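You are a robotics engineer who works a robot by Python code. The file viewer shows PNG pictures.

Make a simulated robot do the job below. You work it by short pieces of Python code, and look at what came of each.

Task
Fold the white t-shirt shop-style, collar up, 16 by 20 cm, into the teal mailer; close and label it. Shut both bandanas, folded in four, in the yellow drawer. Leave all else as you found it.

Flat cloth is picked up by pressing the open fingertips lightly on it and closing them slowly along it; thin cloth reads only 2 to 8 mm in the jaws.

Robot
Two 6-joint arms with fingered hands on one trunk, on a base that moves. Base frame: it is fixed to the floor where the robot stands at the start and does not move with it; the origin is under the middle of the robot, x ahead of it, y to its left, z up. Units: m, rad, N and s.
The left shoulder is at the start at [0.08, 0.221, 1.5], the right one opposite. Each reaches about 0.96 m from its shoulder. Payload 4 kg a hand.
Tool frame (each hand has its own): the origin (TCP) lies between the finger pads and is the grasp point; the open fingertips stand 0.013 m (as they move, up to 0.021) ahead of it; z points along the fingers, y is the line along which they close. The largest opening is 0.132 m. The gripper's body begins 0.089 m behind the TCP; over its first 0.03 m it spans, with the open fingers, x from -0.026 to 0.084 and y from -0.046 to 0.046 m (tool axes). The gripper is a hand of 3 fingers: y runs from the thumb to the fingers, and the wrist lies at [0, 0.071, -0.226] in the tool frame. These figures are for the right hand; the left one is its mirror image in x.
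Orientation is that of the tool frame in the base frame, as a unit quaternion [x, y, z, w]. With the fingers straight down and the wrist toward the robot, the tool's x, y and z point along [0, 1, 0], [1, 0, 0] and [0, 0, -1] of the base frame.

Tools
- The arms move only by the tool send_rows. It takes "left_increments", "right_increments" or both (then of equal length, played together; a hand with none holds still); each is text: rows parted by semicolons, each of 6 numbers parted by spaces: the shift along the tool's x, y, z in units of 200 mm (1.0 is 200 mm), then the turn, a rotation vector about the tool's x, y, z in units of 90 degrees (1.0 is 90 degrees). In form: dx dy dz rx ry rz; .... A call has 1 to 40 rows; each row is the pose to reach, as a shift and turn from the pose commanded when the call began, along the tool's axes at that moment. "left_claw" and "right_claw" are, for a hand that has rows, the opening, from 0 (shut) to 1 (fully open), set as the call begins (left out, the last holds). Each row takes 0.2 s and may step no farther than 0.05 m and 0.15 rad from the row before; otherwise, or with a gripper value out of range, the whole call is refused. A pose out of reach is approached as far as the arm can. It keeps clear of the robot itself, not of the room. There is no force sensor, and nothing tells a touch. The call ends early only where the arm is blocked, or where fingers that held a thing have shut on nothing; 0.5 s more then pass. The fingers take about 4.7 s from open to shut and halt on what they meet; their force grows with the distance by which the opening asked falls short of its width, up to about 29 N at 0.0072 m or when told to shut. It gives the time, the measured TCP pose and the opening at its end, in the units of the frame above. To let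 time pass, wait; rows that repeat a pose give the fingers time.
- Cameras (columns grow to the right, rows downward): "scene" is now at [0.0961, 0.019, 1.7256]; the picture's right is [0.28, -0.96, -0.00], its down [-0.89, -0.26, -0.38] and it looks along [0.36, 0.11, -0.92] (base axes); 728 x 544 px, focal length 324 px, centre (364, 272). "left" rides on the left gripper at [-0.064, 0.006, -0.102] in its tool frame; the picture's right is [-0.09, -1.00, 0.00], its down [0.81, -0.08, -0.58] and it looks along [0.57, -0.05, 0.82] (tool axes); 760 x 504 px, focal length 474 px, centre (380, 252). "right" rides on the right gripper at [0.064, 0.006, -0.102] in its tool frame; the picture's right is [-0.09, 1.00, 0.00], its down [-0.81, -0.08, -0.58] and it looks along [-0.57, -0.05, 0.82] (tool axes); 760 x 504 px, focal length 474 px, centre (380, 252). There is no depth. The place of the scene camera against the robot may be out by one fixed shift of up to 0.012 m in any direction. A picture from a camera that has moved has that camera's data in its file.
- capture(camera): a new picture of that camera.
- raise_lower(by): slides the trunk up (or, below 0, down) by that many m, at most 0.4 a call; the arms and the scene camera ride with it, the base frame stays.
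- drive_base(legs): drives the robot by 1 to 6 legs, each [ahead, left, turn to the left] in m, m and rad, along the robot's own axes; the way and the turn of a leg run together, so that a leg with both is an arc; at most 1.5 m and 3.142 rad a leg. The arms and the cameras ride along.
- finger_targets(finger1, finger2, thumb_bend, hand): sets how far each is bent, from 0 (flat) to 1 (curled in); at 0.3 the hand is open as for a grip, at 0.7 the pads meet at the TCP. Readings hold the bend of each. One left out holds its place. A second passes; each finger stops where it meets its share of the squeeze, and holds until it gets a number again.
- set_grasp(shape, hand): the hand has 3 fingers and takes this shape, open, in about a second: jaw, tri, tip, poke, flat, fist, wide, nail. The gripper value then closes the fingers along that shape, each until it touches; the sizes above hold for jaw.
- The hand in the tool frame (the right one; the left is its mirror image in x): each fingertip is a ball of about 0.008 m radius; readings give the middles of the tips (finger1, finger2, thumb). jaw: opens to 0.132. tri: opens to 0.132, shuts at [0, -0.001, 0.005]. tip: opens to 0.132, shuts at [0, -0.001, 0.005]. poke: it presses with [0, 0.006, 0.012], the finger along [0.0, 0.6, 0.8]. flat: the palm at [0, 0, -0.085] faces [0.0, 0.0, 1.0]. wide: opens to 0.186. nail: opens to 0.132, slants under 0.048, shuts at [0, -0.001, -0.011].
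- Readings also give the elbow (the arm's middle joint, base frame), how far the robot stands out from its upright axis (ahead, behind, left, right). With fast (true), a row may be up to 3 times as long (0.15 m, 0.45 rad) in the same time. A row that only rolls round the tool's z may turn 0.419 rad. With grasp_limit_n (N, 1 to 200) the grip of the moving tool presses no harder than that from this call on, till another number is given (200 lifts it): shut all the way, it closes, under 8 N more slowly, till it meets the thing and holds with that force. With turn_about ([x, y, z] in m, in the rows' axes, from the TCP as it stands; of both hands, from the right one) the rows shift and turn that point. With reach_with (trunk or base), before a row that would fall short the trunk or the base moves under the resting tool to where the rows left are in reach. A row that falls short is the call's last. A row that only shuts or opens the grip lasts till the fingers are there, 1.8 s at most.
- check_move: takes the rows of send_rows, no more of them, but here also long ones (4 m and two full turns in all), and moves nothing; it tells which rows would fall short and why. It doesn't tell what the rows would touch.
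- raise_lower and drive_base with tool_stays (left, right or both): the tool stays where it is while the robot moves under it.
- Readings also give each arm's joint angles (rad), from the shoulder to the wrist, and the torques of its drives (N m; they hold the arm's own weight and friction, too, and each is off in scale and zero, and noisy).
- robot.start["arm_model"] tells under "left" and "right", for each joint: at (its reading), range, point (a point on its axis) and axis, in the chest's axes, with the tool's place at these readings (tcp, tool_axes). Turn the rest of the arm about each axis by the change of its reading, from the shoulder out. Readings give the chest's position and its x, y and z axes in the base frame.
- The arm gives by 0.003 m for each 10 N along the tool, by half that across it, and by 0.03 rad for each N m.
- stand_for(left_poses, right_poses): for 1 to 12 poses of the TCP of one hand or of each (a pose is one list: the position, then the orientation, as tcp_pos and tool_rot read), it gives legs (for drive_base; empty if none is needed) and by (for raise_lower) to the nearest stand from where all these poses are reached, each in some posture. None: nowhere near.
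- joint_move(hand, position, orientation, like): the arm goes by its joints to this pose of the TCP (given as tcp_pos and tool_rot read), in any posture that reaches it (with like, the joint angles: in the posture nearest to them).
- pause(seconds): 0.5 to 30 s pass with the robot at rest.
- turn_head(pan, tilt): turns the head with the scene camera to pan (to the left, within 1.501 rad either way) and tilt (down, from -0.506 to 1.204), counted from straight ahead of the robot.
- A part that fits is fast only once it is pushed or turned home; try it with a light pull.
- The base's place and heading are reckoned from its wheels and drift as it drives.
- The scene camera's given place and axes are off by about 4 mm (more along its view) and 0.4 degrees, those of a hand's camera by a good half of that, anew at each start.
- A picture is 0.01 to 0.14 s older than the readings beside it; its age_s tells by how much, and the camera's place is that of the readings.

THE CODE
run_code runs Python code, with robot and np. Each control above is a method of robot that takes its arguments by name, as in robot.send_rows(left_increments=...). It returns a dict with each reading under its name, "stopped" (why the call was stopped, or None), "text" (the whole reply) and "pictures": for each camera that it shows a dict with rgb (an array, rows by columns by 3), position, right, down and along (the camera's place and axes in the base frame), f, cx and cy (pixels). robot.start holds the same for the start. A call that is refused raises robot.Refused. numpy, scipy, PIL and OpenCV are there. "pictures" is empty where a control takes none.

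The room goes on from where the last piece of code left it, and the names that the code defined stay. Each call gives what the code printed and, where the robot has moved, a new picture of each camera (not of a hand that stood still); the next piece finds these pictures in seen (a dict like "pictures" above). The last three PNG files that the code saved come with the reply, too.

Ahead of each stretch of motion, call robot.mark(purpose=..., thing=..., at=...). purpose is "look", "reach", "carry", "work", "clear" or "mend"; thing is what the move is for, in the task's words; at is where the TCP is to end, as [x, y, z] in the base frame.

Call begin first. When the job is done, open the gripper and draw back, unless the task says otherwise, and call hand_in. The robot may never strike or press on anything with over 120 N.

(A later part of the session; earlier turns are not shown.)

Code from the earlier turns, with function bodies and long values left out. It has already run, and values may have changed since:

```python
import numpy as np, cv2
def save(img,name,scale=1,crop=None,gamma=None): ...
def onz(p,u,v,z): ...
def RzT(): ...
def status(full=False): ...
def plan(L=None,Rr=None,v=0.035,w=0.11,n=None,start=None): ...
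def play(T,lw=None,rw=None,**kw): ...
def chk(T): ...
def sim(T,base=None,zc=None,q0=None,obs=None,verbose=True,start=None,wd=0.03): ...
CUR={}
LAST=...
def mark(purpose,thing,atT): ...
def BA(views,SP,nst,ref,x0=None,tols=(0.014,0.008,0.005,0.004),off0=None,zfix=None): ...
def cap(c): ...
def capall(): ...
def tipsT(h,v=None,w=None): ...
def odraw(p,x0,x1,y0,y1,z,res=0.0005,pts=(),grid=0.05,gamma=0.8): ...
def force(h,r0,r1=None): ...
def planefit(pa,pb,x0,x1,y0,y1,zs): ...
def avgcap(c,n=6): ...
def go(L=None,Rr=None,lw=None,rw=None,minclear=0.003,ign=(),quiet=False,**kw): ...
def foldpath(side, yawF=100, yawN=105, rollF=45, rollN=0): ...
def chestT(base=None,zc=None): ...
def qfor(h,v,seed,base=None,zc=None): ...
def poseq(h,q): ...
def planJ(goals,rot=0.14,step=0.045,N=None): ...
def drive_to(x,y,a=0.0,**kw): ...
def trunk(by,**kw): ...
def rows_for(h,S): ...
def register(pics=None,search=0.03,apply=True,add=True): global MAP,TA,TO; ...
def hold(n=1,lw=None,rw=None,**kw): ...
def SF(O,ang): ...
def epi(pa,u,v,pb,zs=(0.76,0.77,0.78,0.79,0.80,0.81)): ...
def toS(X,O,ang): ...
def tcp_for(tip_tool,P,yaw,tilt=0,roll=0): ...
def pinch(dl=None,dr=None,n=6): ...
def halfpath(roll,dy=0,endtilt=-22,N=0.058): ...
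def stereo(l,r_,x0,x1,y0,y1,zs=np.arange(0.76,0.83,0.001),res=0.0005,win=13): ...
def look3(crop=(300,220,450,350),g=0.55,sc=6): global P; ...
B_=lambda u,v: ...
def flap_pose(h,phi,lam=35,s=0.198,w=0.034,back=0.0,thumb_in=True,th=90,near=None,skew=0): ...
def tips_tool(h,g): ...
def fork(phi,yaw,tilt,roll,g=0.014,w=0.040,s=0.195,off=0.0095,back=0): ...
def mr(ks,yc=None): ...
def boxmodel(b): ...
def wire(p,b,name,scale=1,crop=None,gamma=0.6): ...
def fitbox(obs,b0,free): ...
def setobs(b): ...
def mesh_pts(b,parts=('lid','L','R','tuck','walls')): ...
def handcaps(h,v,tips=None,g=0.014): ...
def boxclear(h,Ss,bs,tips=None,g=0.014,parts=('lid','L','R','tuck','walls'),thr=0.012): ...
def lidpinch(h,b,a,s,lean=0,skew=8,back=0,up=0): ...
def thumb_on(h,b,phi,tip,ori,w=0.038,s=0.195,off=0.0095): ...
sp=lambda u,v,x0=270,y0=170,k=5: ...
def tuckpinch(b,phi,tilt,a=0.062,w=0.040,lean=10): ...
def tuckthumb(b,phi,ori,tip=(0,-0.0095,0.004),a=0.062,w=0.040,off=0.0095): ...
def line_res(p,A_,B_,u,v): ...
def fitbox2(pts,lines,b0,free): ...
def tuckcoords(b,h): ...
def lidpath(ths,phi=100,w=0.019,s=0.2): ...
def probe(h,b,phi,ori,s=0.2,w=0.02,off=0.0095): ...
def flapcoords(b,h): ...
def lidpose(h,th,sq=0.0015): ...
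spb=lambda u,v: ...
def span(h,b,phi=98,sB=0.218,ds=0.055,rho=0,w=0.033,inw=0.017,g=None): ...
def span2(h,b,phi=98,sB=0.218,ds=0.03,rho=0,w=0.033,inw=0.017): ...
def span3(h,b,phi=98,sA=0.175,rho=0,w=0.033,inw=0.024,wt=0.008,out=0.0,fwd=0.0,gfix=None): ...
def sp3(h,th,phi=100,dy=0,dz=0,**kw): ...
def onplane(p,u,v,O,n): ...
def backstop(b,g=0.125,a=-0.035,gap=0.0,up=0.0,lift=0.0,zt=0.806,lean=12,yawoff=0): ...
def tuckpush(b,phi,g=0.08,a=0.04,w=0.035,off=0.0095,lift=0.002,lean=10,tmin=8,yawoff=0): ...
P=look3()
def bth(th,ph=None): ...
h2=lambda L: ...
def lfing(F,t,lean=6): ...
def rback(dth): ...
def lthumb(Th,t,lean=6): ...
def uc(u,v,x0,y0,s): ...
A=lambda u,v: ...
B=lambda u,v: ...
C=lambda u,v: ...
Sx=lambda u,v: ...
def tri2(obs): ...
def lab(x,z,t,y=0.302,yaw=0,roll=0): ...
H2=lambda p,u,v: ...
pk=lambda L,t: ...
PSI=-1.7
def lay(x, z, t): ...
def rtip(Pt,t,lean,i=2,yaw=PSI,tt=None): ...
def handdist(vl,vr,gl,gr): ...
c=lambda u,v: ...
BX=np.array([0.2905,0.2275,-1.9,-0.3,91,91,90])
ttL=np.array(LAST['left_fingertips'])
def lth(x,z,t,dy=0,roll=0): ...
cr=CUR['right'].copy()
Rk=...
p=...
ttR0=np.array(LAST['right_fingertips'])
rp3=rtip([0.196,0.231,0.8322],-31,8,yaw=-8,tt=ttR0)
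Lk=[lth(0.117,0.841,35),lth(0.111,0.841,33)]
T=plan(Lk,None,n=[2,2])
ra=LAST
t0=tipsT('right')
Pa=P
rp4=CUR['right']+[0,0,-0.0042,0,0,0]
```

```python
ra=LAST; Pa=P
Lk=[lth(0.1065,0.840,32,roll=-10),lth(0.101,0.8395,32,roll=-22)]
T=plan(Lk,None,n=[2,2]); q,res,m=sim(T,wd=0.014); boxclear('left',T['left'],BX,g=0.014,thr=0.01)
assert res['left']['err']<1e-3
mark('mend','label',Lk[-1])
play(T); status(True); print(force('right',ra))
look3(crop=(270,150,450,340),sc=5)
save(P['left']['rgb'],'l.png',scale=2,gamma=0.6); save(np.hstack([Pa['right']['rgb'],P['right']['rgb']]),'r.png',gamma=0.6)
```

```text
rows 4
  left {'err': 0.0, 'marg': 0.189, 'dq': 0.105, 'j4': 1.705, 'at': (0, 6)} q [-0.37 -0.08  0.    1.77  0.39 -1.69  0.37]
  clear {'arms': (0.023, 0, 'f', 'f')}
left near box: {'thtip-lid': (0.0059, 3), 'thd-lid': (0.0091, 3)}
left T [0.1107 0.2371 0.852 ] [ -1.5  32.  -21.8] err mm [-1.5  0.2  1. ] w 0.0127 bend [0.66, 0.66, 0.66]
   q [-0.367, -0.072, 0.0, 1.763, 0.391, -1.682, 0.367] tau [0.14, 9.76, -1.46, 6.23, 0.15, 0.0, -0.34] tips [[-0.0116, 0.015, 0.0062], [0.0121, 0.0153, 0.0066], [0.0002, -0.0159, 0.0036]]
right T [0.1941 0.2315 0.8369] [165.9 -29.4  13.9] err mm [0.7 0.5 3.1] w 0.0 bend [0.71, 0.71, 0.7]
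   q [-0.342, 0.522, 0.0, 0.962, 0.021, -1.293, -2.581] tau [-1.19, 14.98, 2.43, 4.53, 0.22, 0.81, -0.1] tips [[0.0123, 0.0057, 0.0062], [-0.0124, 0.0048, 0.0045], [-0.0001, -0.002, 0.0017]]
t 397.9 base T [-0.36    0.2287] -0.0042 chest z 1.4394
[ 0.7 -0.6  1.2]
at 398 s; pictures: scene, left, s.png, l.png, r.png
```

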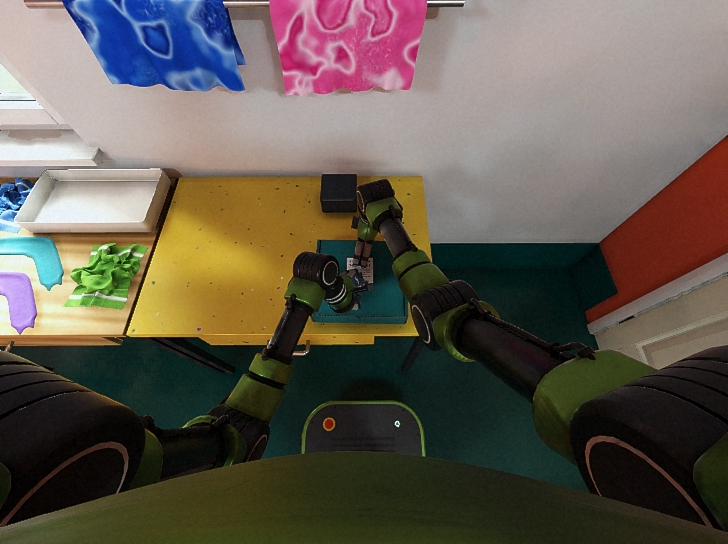

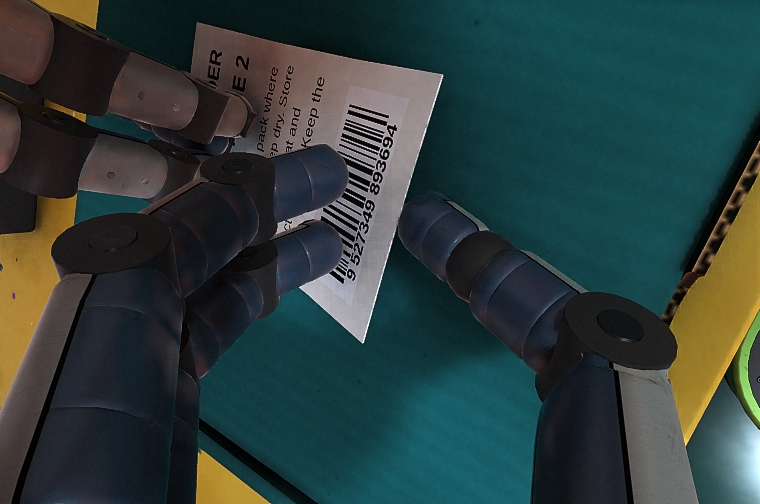

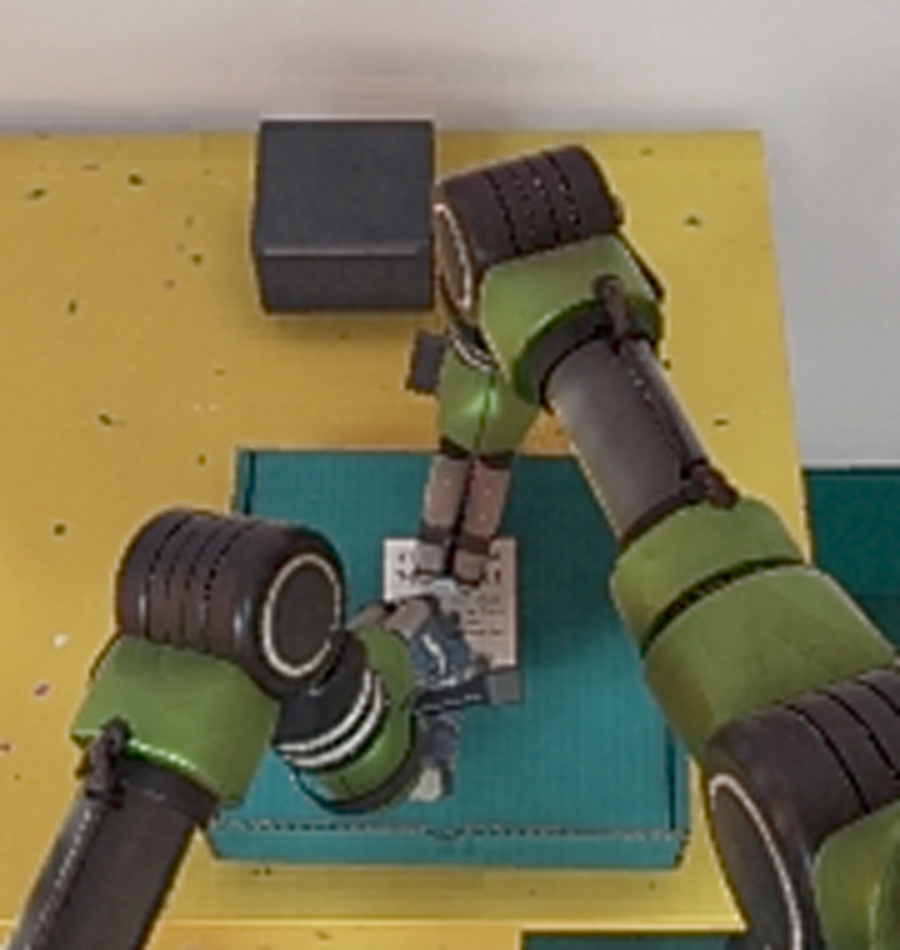

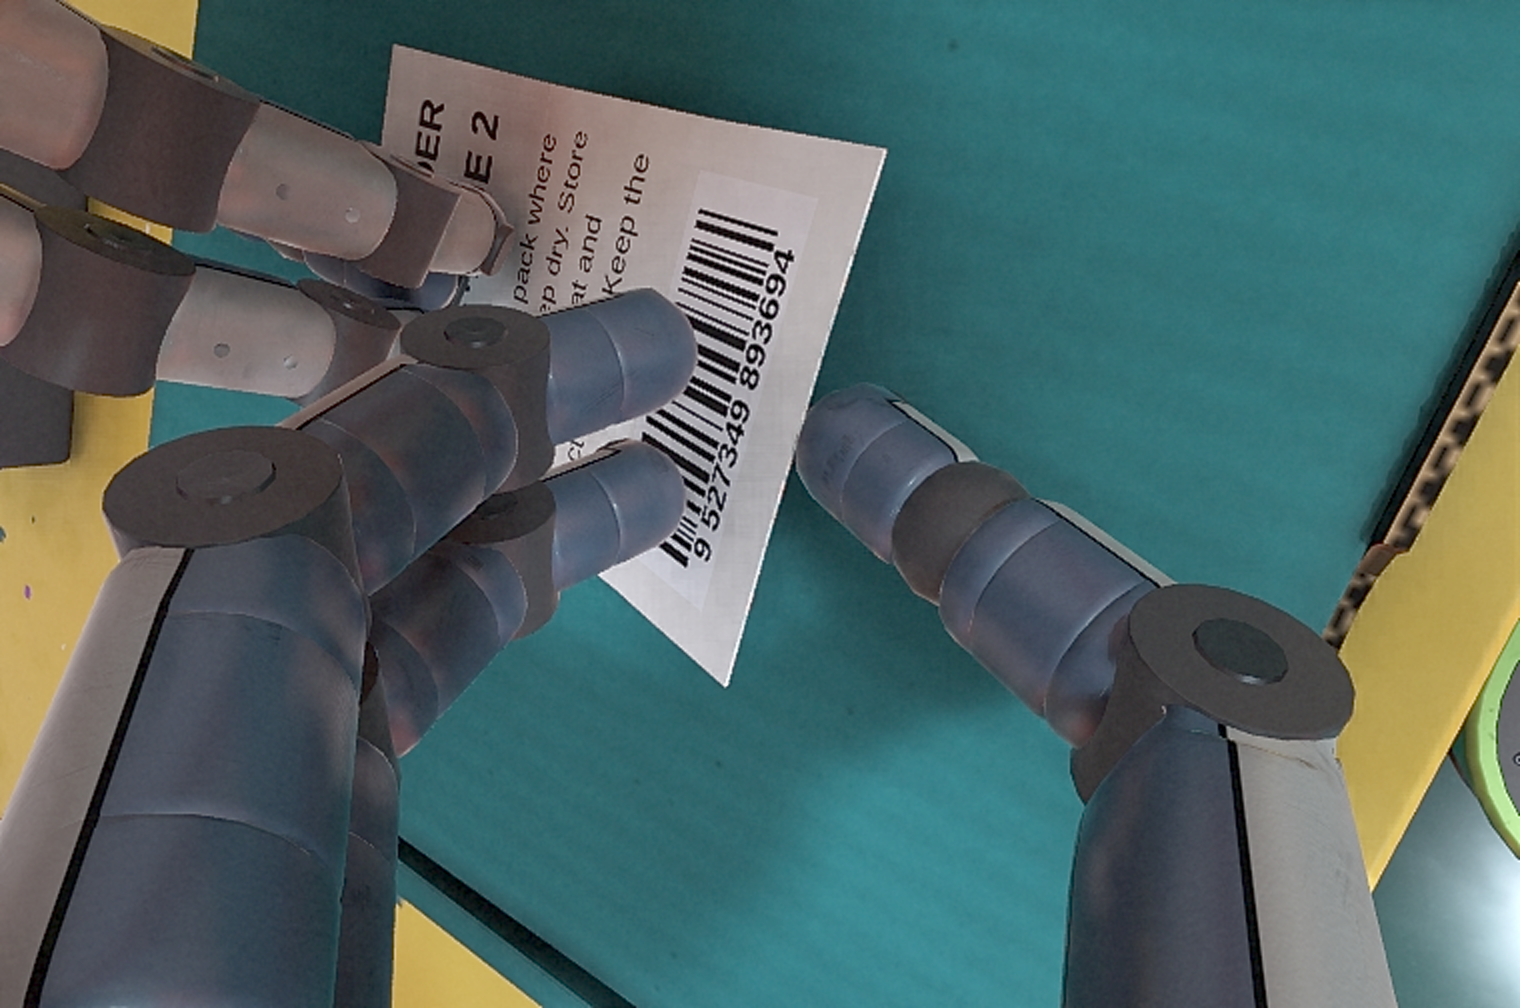

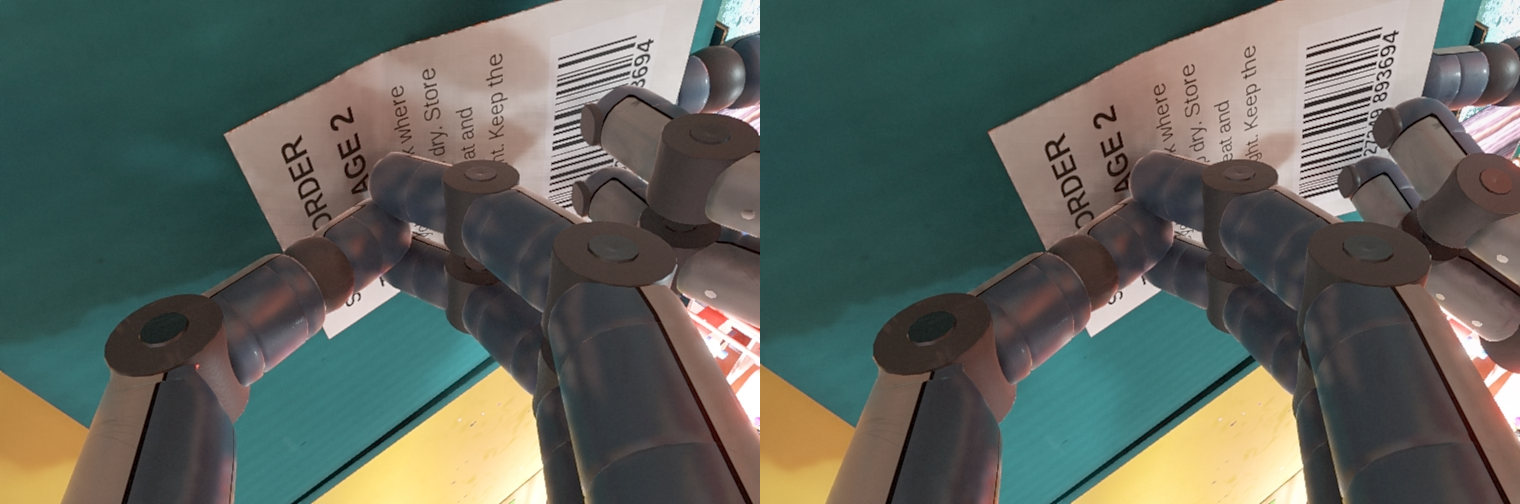

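```python
S=P['scene']; c=lambda u,v:(S,*uc(u,v,270,150,5))
print([onz(*c(*uv),0.826).round(4) for uv in [(237,448),(688,832),(386,539),(516,539)]])
pl=P['left']; print([onz(*H2(pl,*uv),0.825).round(4) for uv in [(1519,325),(1350,650),(393,45)]])
def lfg(x,y,z,t,roll): return tcp_for(ttL[:2].mean(0),[x,y,z],PSI,t,roll)
cl=CUR['left'].copy()
Lk=[cl+[-0.015,0.002,0.002,0,0,0],lfg(0.055,0.275,0.865,34,-20),lfg(0.02,0.30,0.85,36,-14),lfg(0.0255,0.305,0.812,36,-10)]
T=plan(Lk,None,n=[2,3,2,3]); q,res,m=sim(T,wd=0.014)
BX[0]=0.2825; boxclear('left',T['left'],BX,g=0.014,thr=0.01); print(chk(T))
```

```text
[array([0.2829, 0.3637, 0.826 ]), array([0.0331, 0.104 , 0.826 ]), array([0.2179, 0.2713, 0.826 ]), array([0.2172, 0.1938, 0.826 ])]
[array([0.0336, 0.1958, 0.825 ]), array([0.0347, 0.2377, 0.825 ]), array([0.2167, 0.1936, 0.825 ])]
rows 10
  left {'err': 0.0, 'marg': 0.316, 'dq': 0.077, 'j4': 1.785, 'at': (2, 6)} q [-0.47 -0.38  0.    1.93  0.17 -1.54  0.44]
  clear {'arms': (0.039, 0, 'f', 'f')}
left near box: {'f1tip-walls': (0.0079, 9), 'f1d-walls': (0.0066, 9), 'f2tip-walls': (0.0075, 9), 'f2d-walls': (0.007, 9), 'thtip-lid': (0.007, 0), 'thd-lid': (0.0097, 0)}
every row is in reach
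left fingertips at the last pose, as now bent (base frame): [[0.316, 0.157, 0.814], [0.313, 0.18, 0.811], [0.289, 0.163, 0.796]]
None
at 398 s; pictures: scene
```

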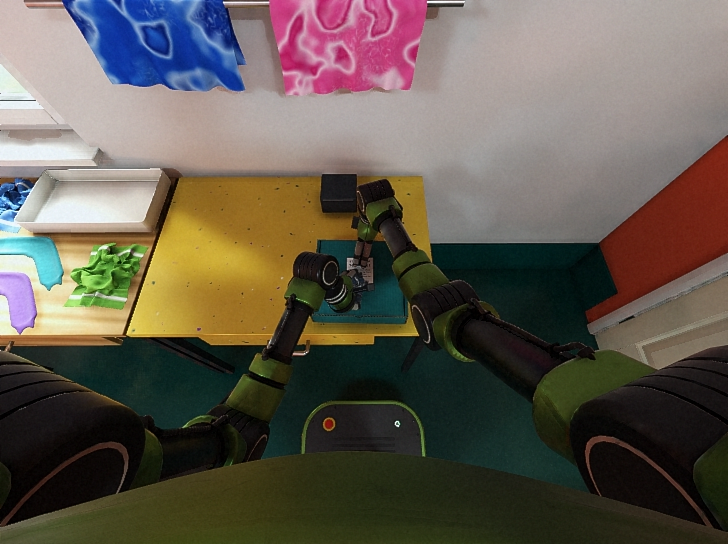

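```python
mark('clear','label',cl+[-0.02,0.003,0.004,0,0,0])
go([cl+[-0.02,0.003,0.004,0,0,0]],None,n=[2],quiet=True)
look3(crop=(270,150,450,340),sc=5)
save(P['left']['rgb'],'l.png',scale=2,gamma=0.6)
```

```text
left T [0.0907 0.2406 0.8557] [ -1.5  31.9 -22.1] err mm [-1.6  0.7  0.7] w 0.0127 bend [0.66, 0.66, 0.66]
right T [0.1941 0.2315 0.8369] [166.  -29.2  13.9] err mm [0.7 0.5 3.1] w 0.0 bend [0.71, 0.71, 0.7]
t 398.7 base T [-0.36    0.2287] -0.0042 chest z 1.4394
at 399 s; pictures: scene, left, s.png, l.png
```

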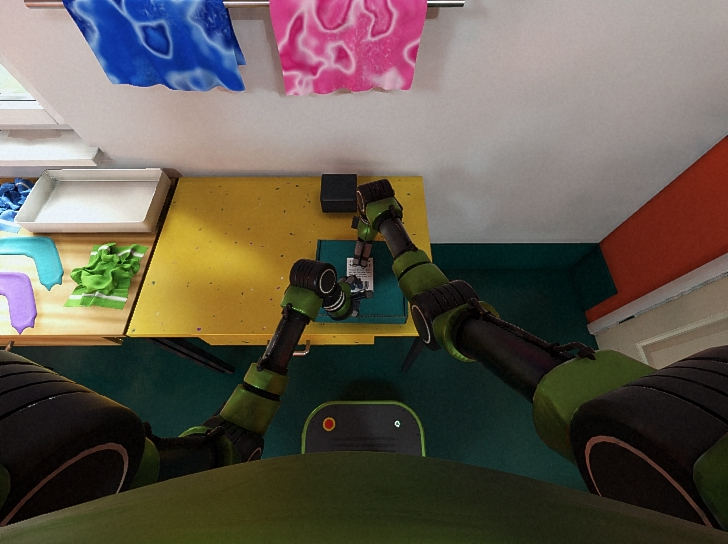

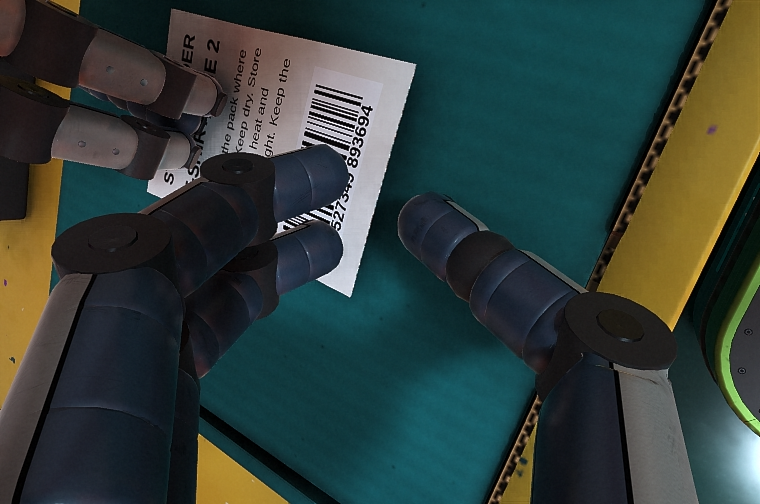

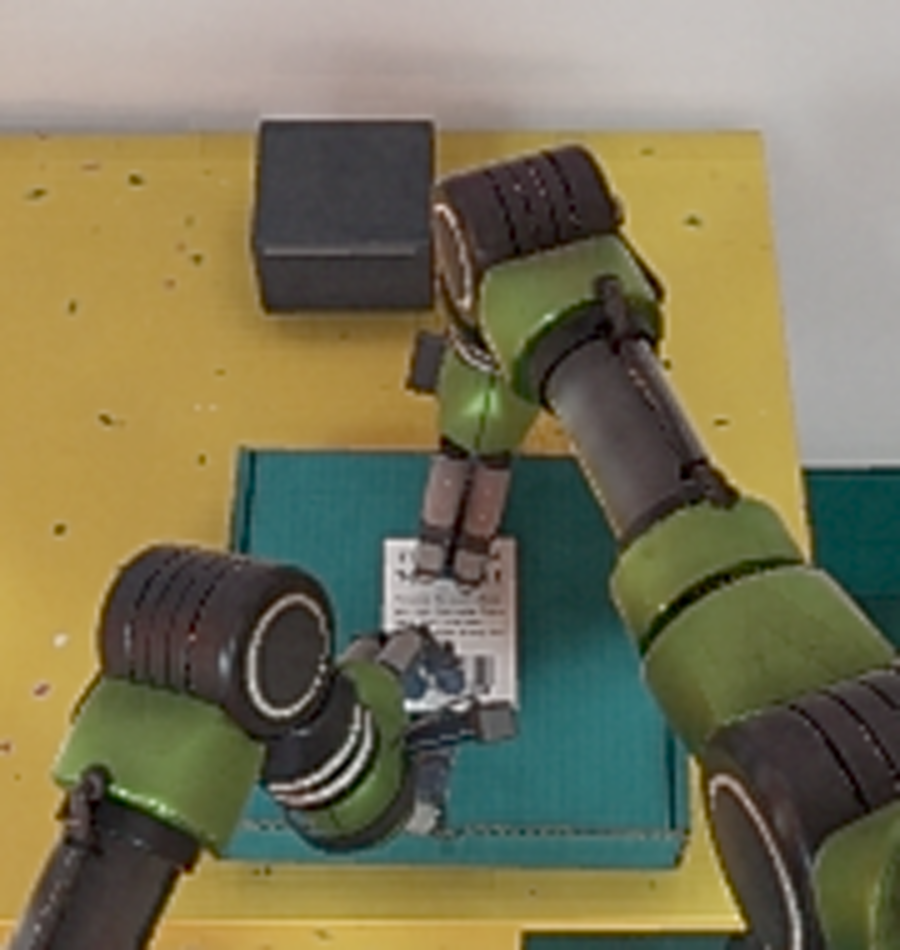

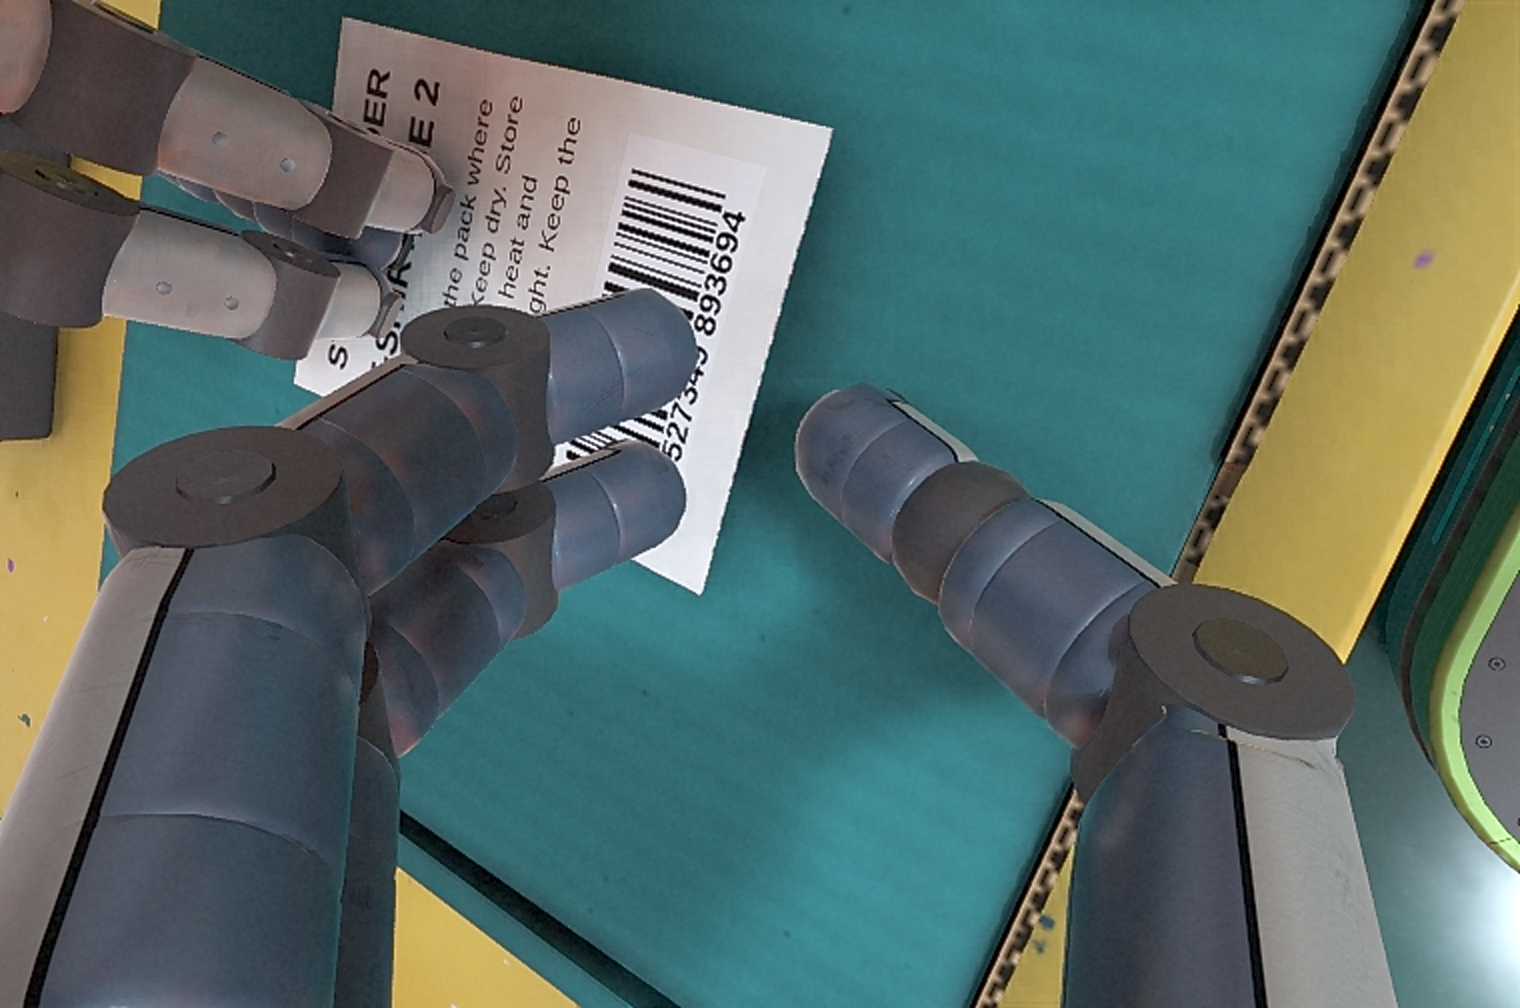

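```python
Lk=[lfg(0.052,0.262,0.864,34,-20),lfg(0.02,0.275,0.848,36,-16),lfg(0.025,0.278,0.812,36,-12)]
T=plan(Lk,None,n=[2,2,3]); q,res,m=sim(T,wd=0.014); boxclear('left',T['left'],BX,g=0.014,thr=0.012)
mark('reach','mailer',Lk[-1]); play(T); status()
cr=CUR['right'].copy(); re=cr+[-0.079,0.0023,0.0004,0,0,0]
T=plan(None,[cr+[-0.006,0.0002,0.0009,0,0,0],re],n=[1,7]); q,res,m=sim(T,wd=0.014)
print(handdist(CUR['left'],re,0.014,0))
assert m['arms'][0]>0.005
mark('work','smooth the label on the lid',re); ra=LAST
play(T); status(True); print(tipsT('right').round(4))
look3(crop=(270,150,450,340),sc=5)
save(P['left']['rgb'],'l.png',scale=2,gamma=0.6); save(P['right']['rgb'],'r.png',scale=2,gamma=0.6)
```

```text
rows 7
  left {'err': 0.0, 'marg': 0.324, 'dq': 0.093, 'j4': 1.91, 'at': (0, 6)} q [-0.54 -0.36  0.    1.91  0.2  -1.52  0.5 ]
  clear {}
left near box: {'f1tip-tuck': (0.0106, 6), 'f1tip-walls': (0.0075, 6), 'f1d-lid': (0.01, 6), 'f1d-tuck': (0.0114, 6), 'f1d-walls': (0.0063, 6), 'f2tip-tuck': (0.011, 6), 'f2tip-walls': (0.0071, 6), 'f2d-lid': (0.01, 6), 'f2d-tuck': (0.0102, 6), 'f2d-walls': (0.0066, 6), 'f2m-walls': (0.011, 6)}
left T [0.0079 0.2777 0.8088] [ -1.8  35.9 -12.2] err mm [-1.1  0.3  0.5] w 0.0127 bend [0.66, 0.66, 0.66]
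right T [0.194  0.2315 0.837 ] [166.  -29.3  13.8] err mm [0.6 0.5 3.2] w 0.0 bend [0.71, 0.71, 0.7]
t 401.3 base T [-0.36    0.2287] -0.0042 chest z 1.4394
rows 8
  right {'err': 0.0, 'marg': 0.424, 'dq': 0.06, 'j4': 1.012, 'at': (0, 7)} q [-0.41  0.27  0.    1.34  0.01 -1.42 -2.52]
  clear {'arms': (0.064, 7, 'f', 'f')}
(np.float64(0.0649), 'f1m', 'f2m')
left T [0.0082 0.2775 0.8087] [ -1.8  35.9 -12.2] err mm [-0.8  0.1  0.4] w 0.0127 bend [0.66, 0.66, 0.66]
   q [-0.532, -0.353, 0.0, 1.901, 0.201, -1.511, 0.494] tau [0.29, 3.64, -1.79, 6.11, -0.02, -0.18, -0.28] tips [[-0.0116, 0.015, 0.0062], [0.0121, 0.0153, 0.0066], [0.0002, -0.0159, 0.0036]]
right T [0.1148 0.2334 0.8357] [166.  -29.2  13.8] err mm [0.4 0.2 1.5] w 0.0 bend [0.72, 0.71, 0.7]
   q [-0.401, 0.281, 0.0, 1.326, 0.009, -1.415, -2.52] tau [-1.55, 12.37, 2.44, 5.21, 0.53, 0.28, -0.06] tips [[0.0121, 0.0037, 0.0047], [-0.0119, 0.0041, 0.0054], [-0.0001, -0.002, 0.0017]]
t 403.4 base T [-0.36    0.2286] -0.0042 chest z 1.4394
[[0.1068 0.2231 0.8322]
 [0.1112 0.2466 0.8346]
 [0.1157 0.2336 0.8332]]
at 403 s; pictures: scene, right, left, s.png, l.png, r.png
```

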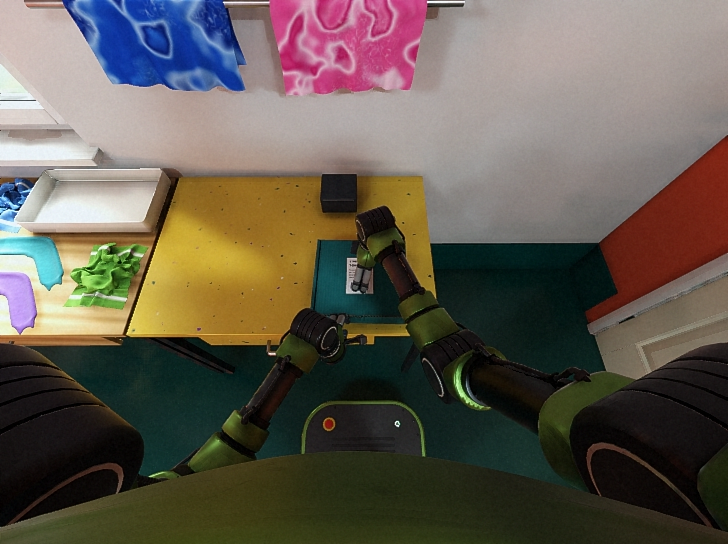

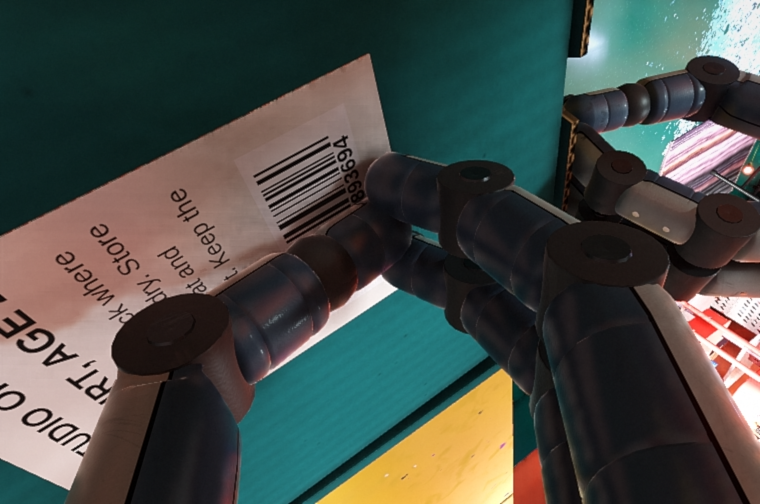

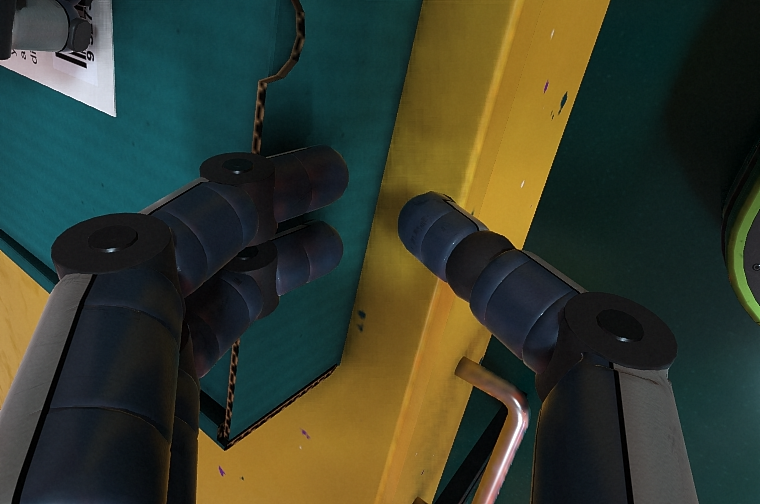

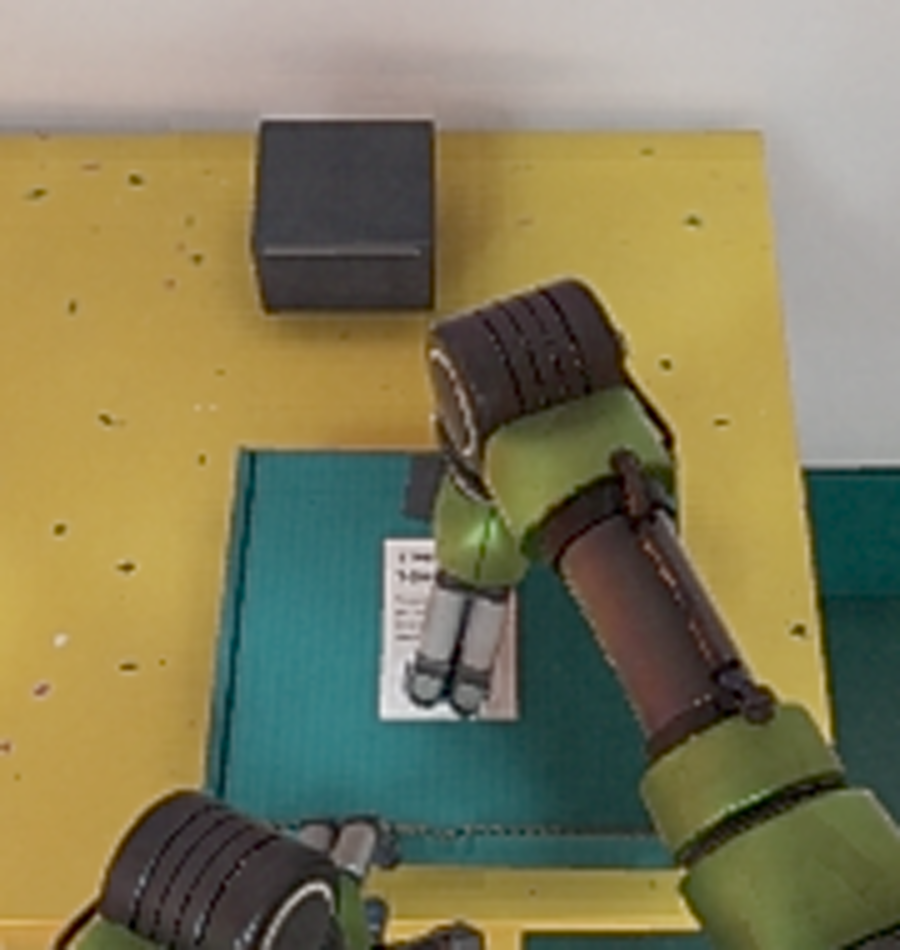

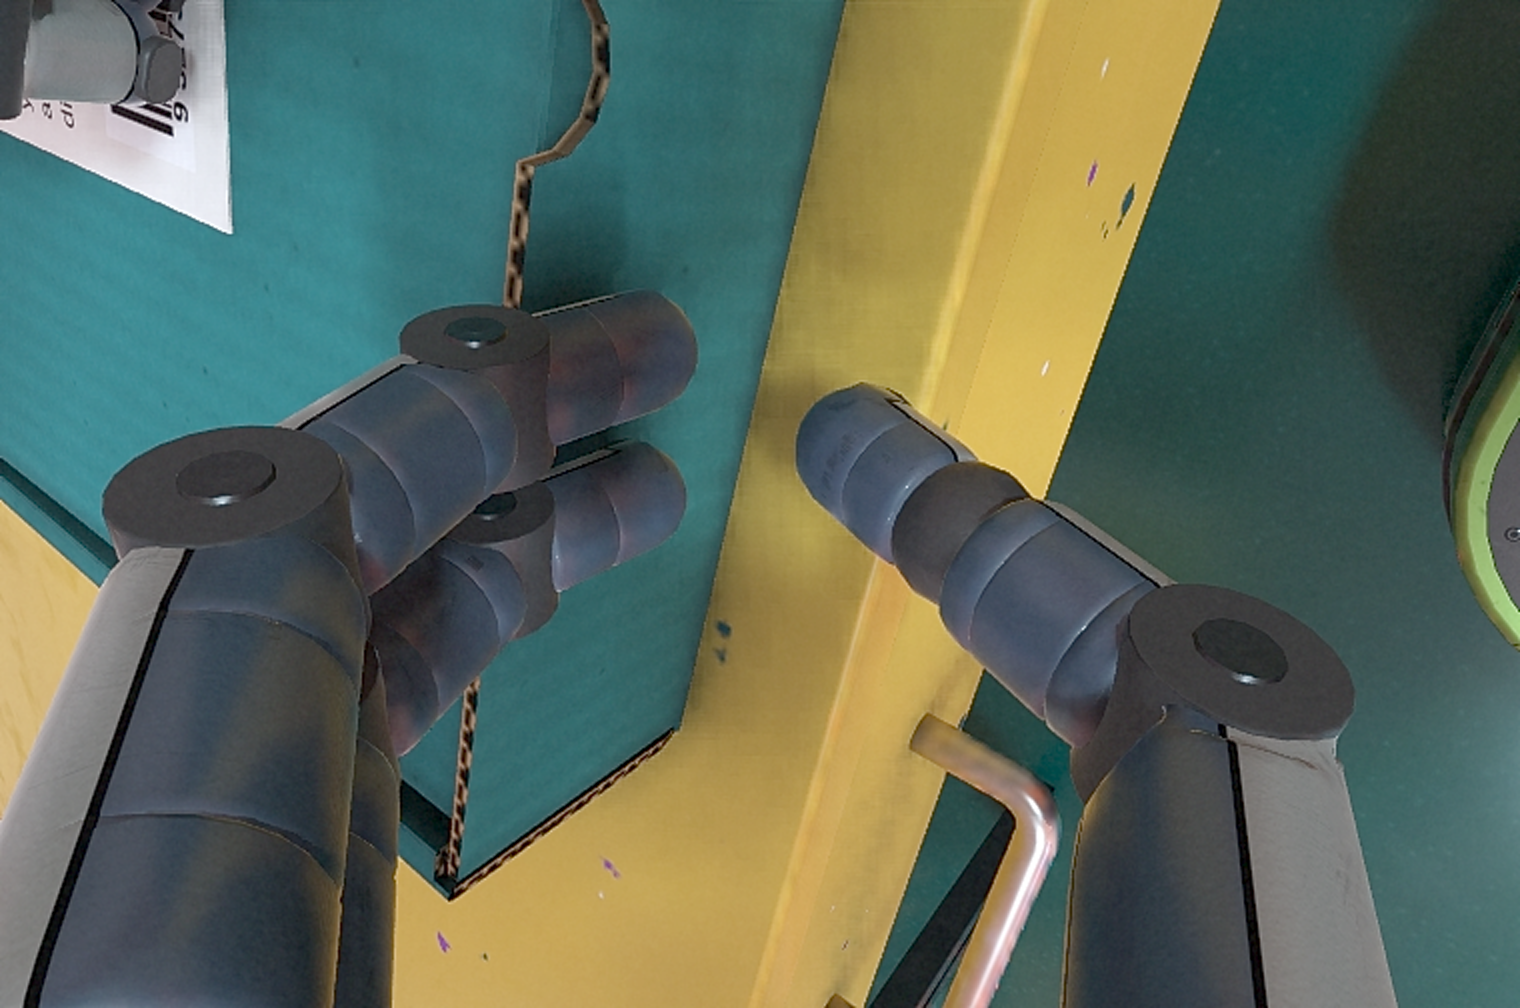

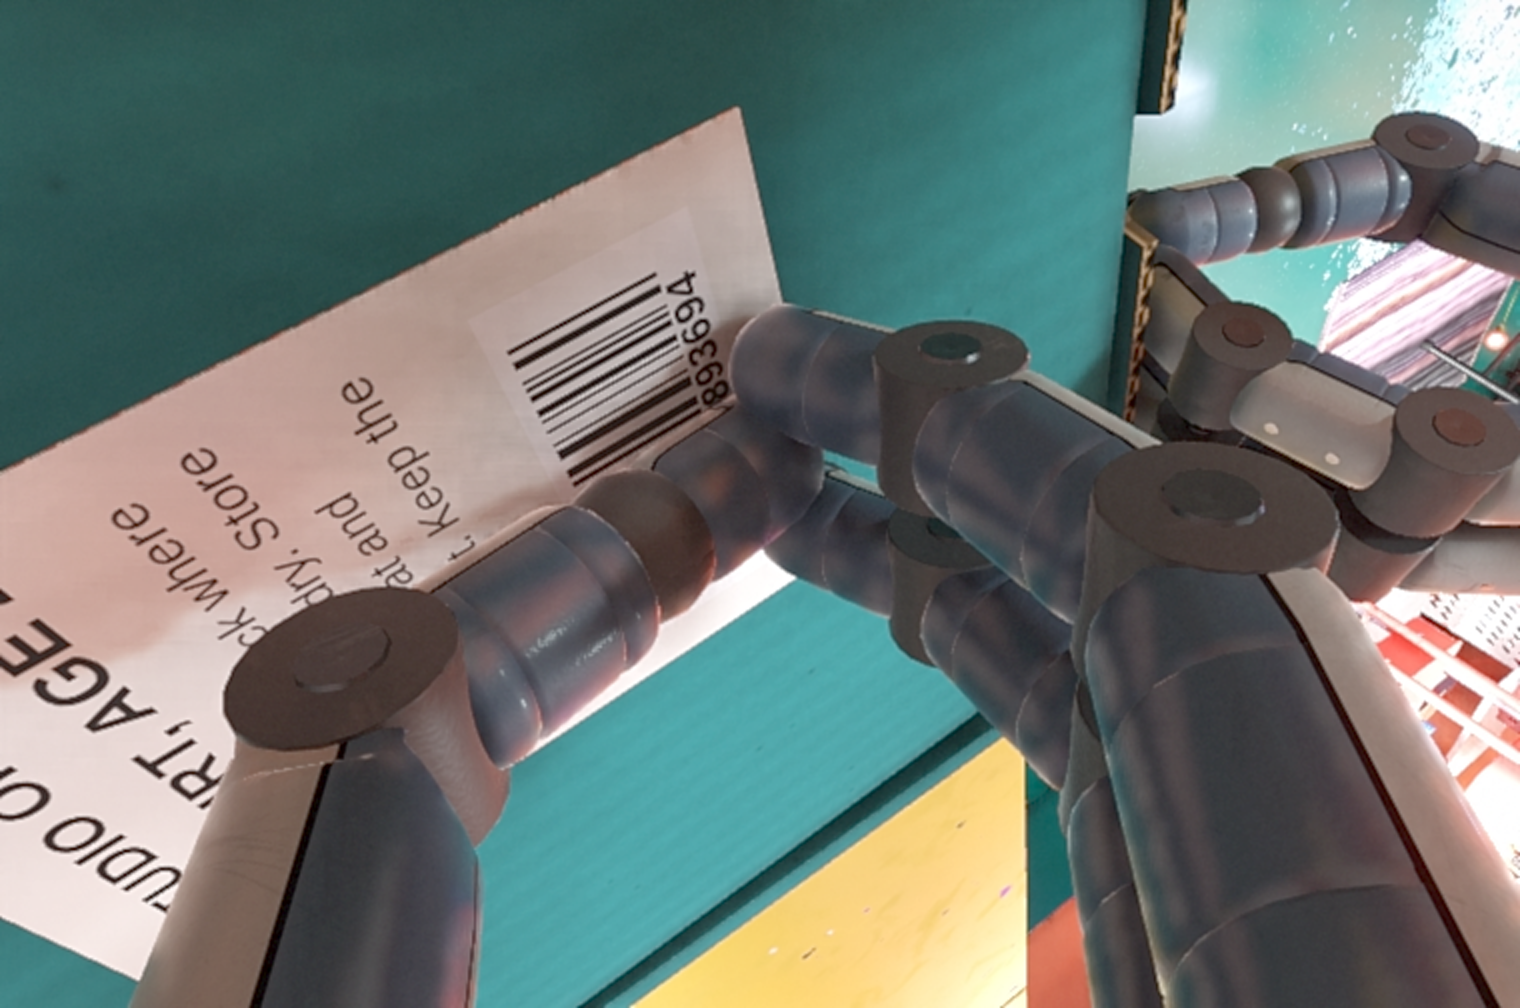

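```python
PH=dict(P)   # keep these views of the drawer handle
cr=CUR['right'].copy(); re=cr+[0.093,-0.0028,-0.0006,0,0,0]
T=plan(None,[cr+[0.001,0,-0.0022,0,0,0],re],n=[2,8]); q,res,m=sim(T,wd=0.014)
mark('work','smooth the label on the lid',re)
play(T); status(True); print(tipsT('right').round(4))
look3(crop=(270,150,450,380),sc=5)
save(P['left']['rgb'],'l.png',scale=2,gamma=0.6); save(P['right']['rgb'],'r.png',scale=2,gamma=0.6)
```

```text
rows 10
  right {'err': 0.0, 'marg': 0.409, 'dq': 0.077, 'j4': 0.887, 'at': (9, 7)} q [-0.34  0.56  0.    0.89  0.02 -1.26 -2.59]
  clear {'arms': (0.064, 0, 'f', 'f')}
left T [0.0082 0.2779 0.8085] [ -1.7  36.  -12.1] err mm [-0.7  0.5  0.2] w 0.0127 bend [0.66, 0.66, 0.66]
   q [-0.531, -0.351, 0.0, 1.899, 0.201, -1.511, 0.492] tau [-0.05, 3.13, -1.84, 6.71, -0.12, -0.13, -0.36] tips [[-0.0116, 0.015, 0.0062], [0.0121, 0.0153, 0.0066], [0.0002, -0.0159, 0.0036]]
right T [0.2055 0.231  0.8362] [165.8 -29.5  13.9] err mm [-1.9  0.6  2.6] w 0.0 bend [0.7, 0.71, 0.71]
   q [-0.333, 0.571, 0.0, 0.874, 0.024, -1.262, -2.59] tau [0.3, 17.96, 2.54, 5.6, -0.17, 1.36, -0.22] tips [[0.0125, 0.0058, 0.0056], [-0.0121, 0.0054, 0.0044], [-0.0005, -0.0007, 0.0024]]
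t 406.0 base T [-0.36    0.2287] -0.0042 chest z 1.4394
[[0.1951 0.2208 0.833 ]
 [0.2013 0.2443 0.8367]
 [0.205  0.2319 0.8339]]
at 406 s; pictures: scene, right, s.png, l.png, r.png
```

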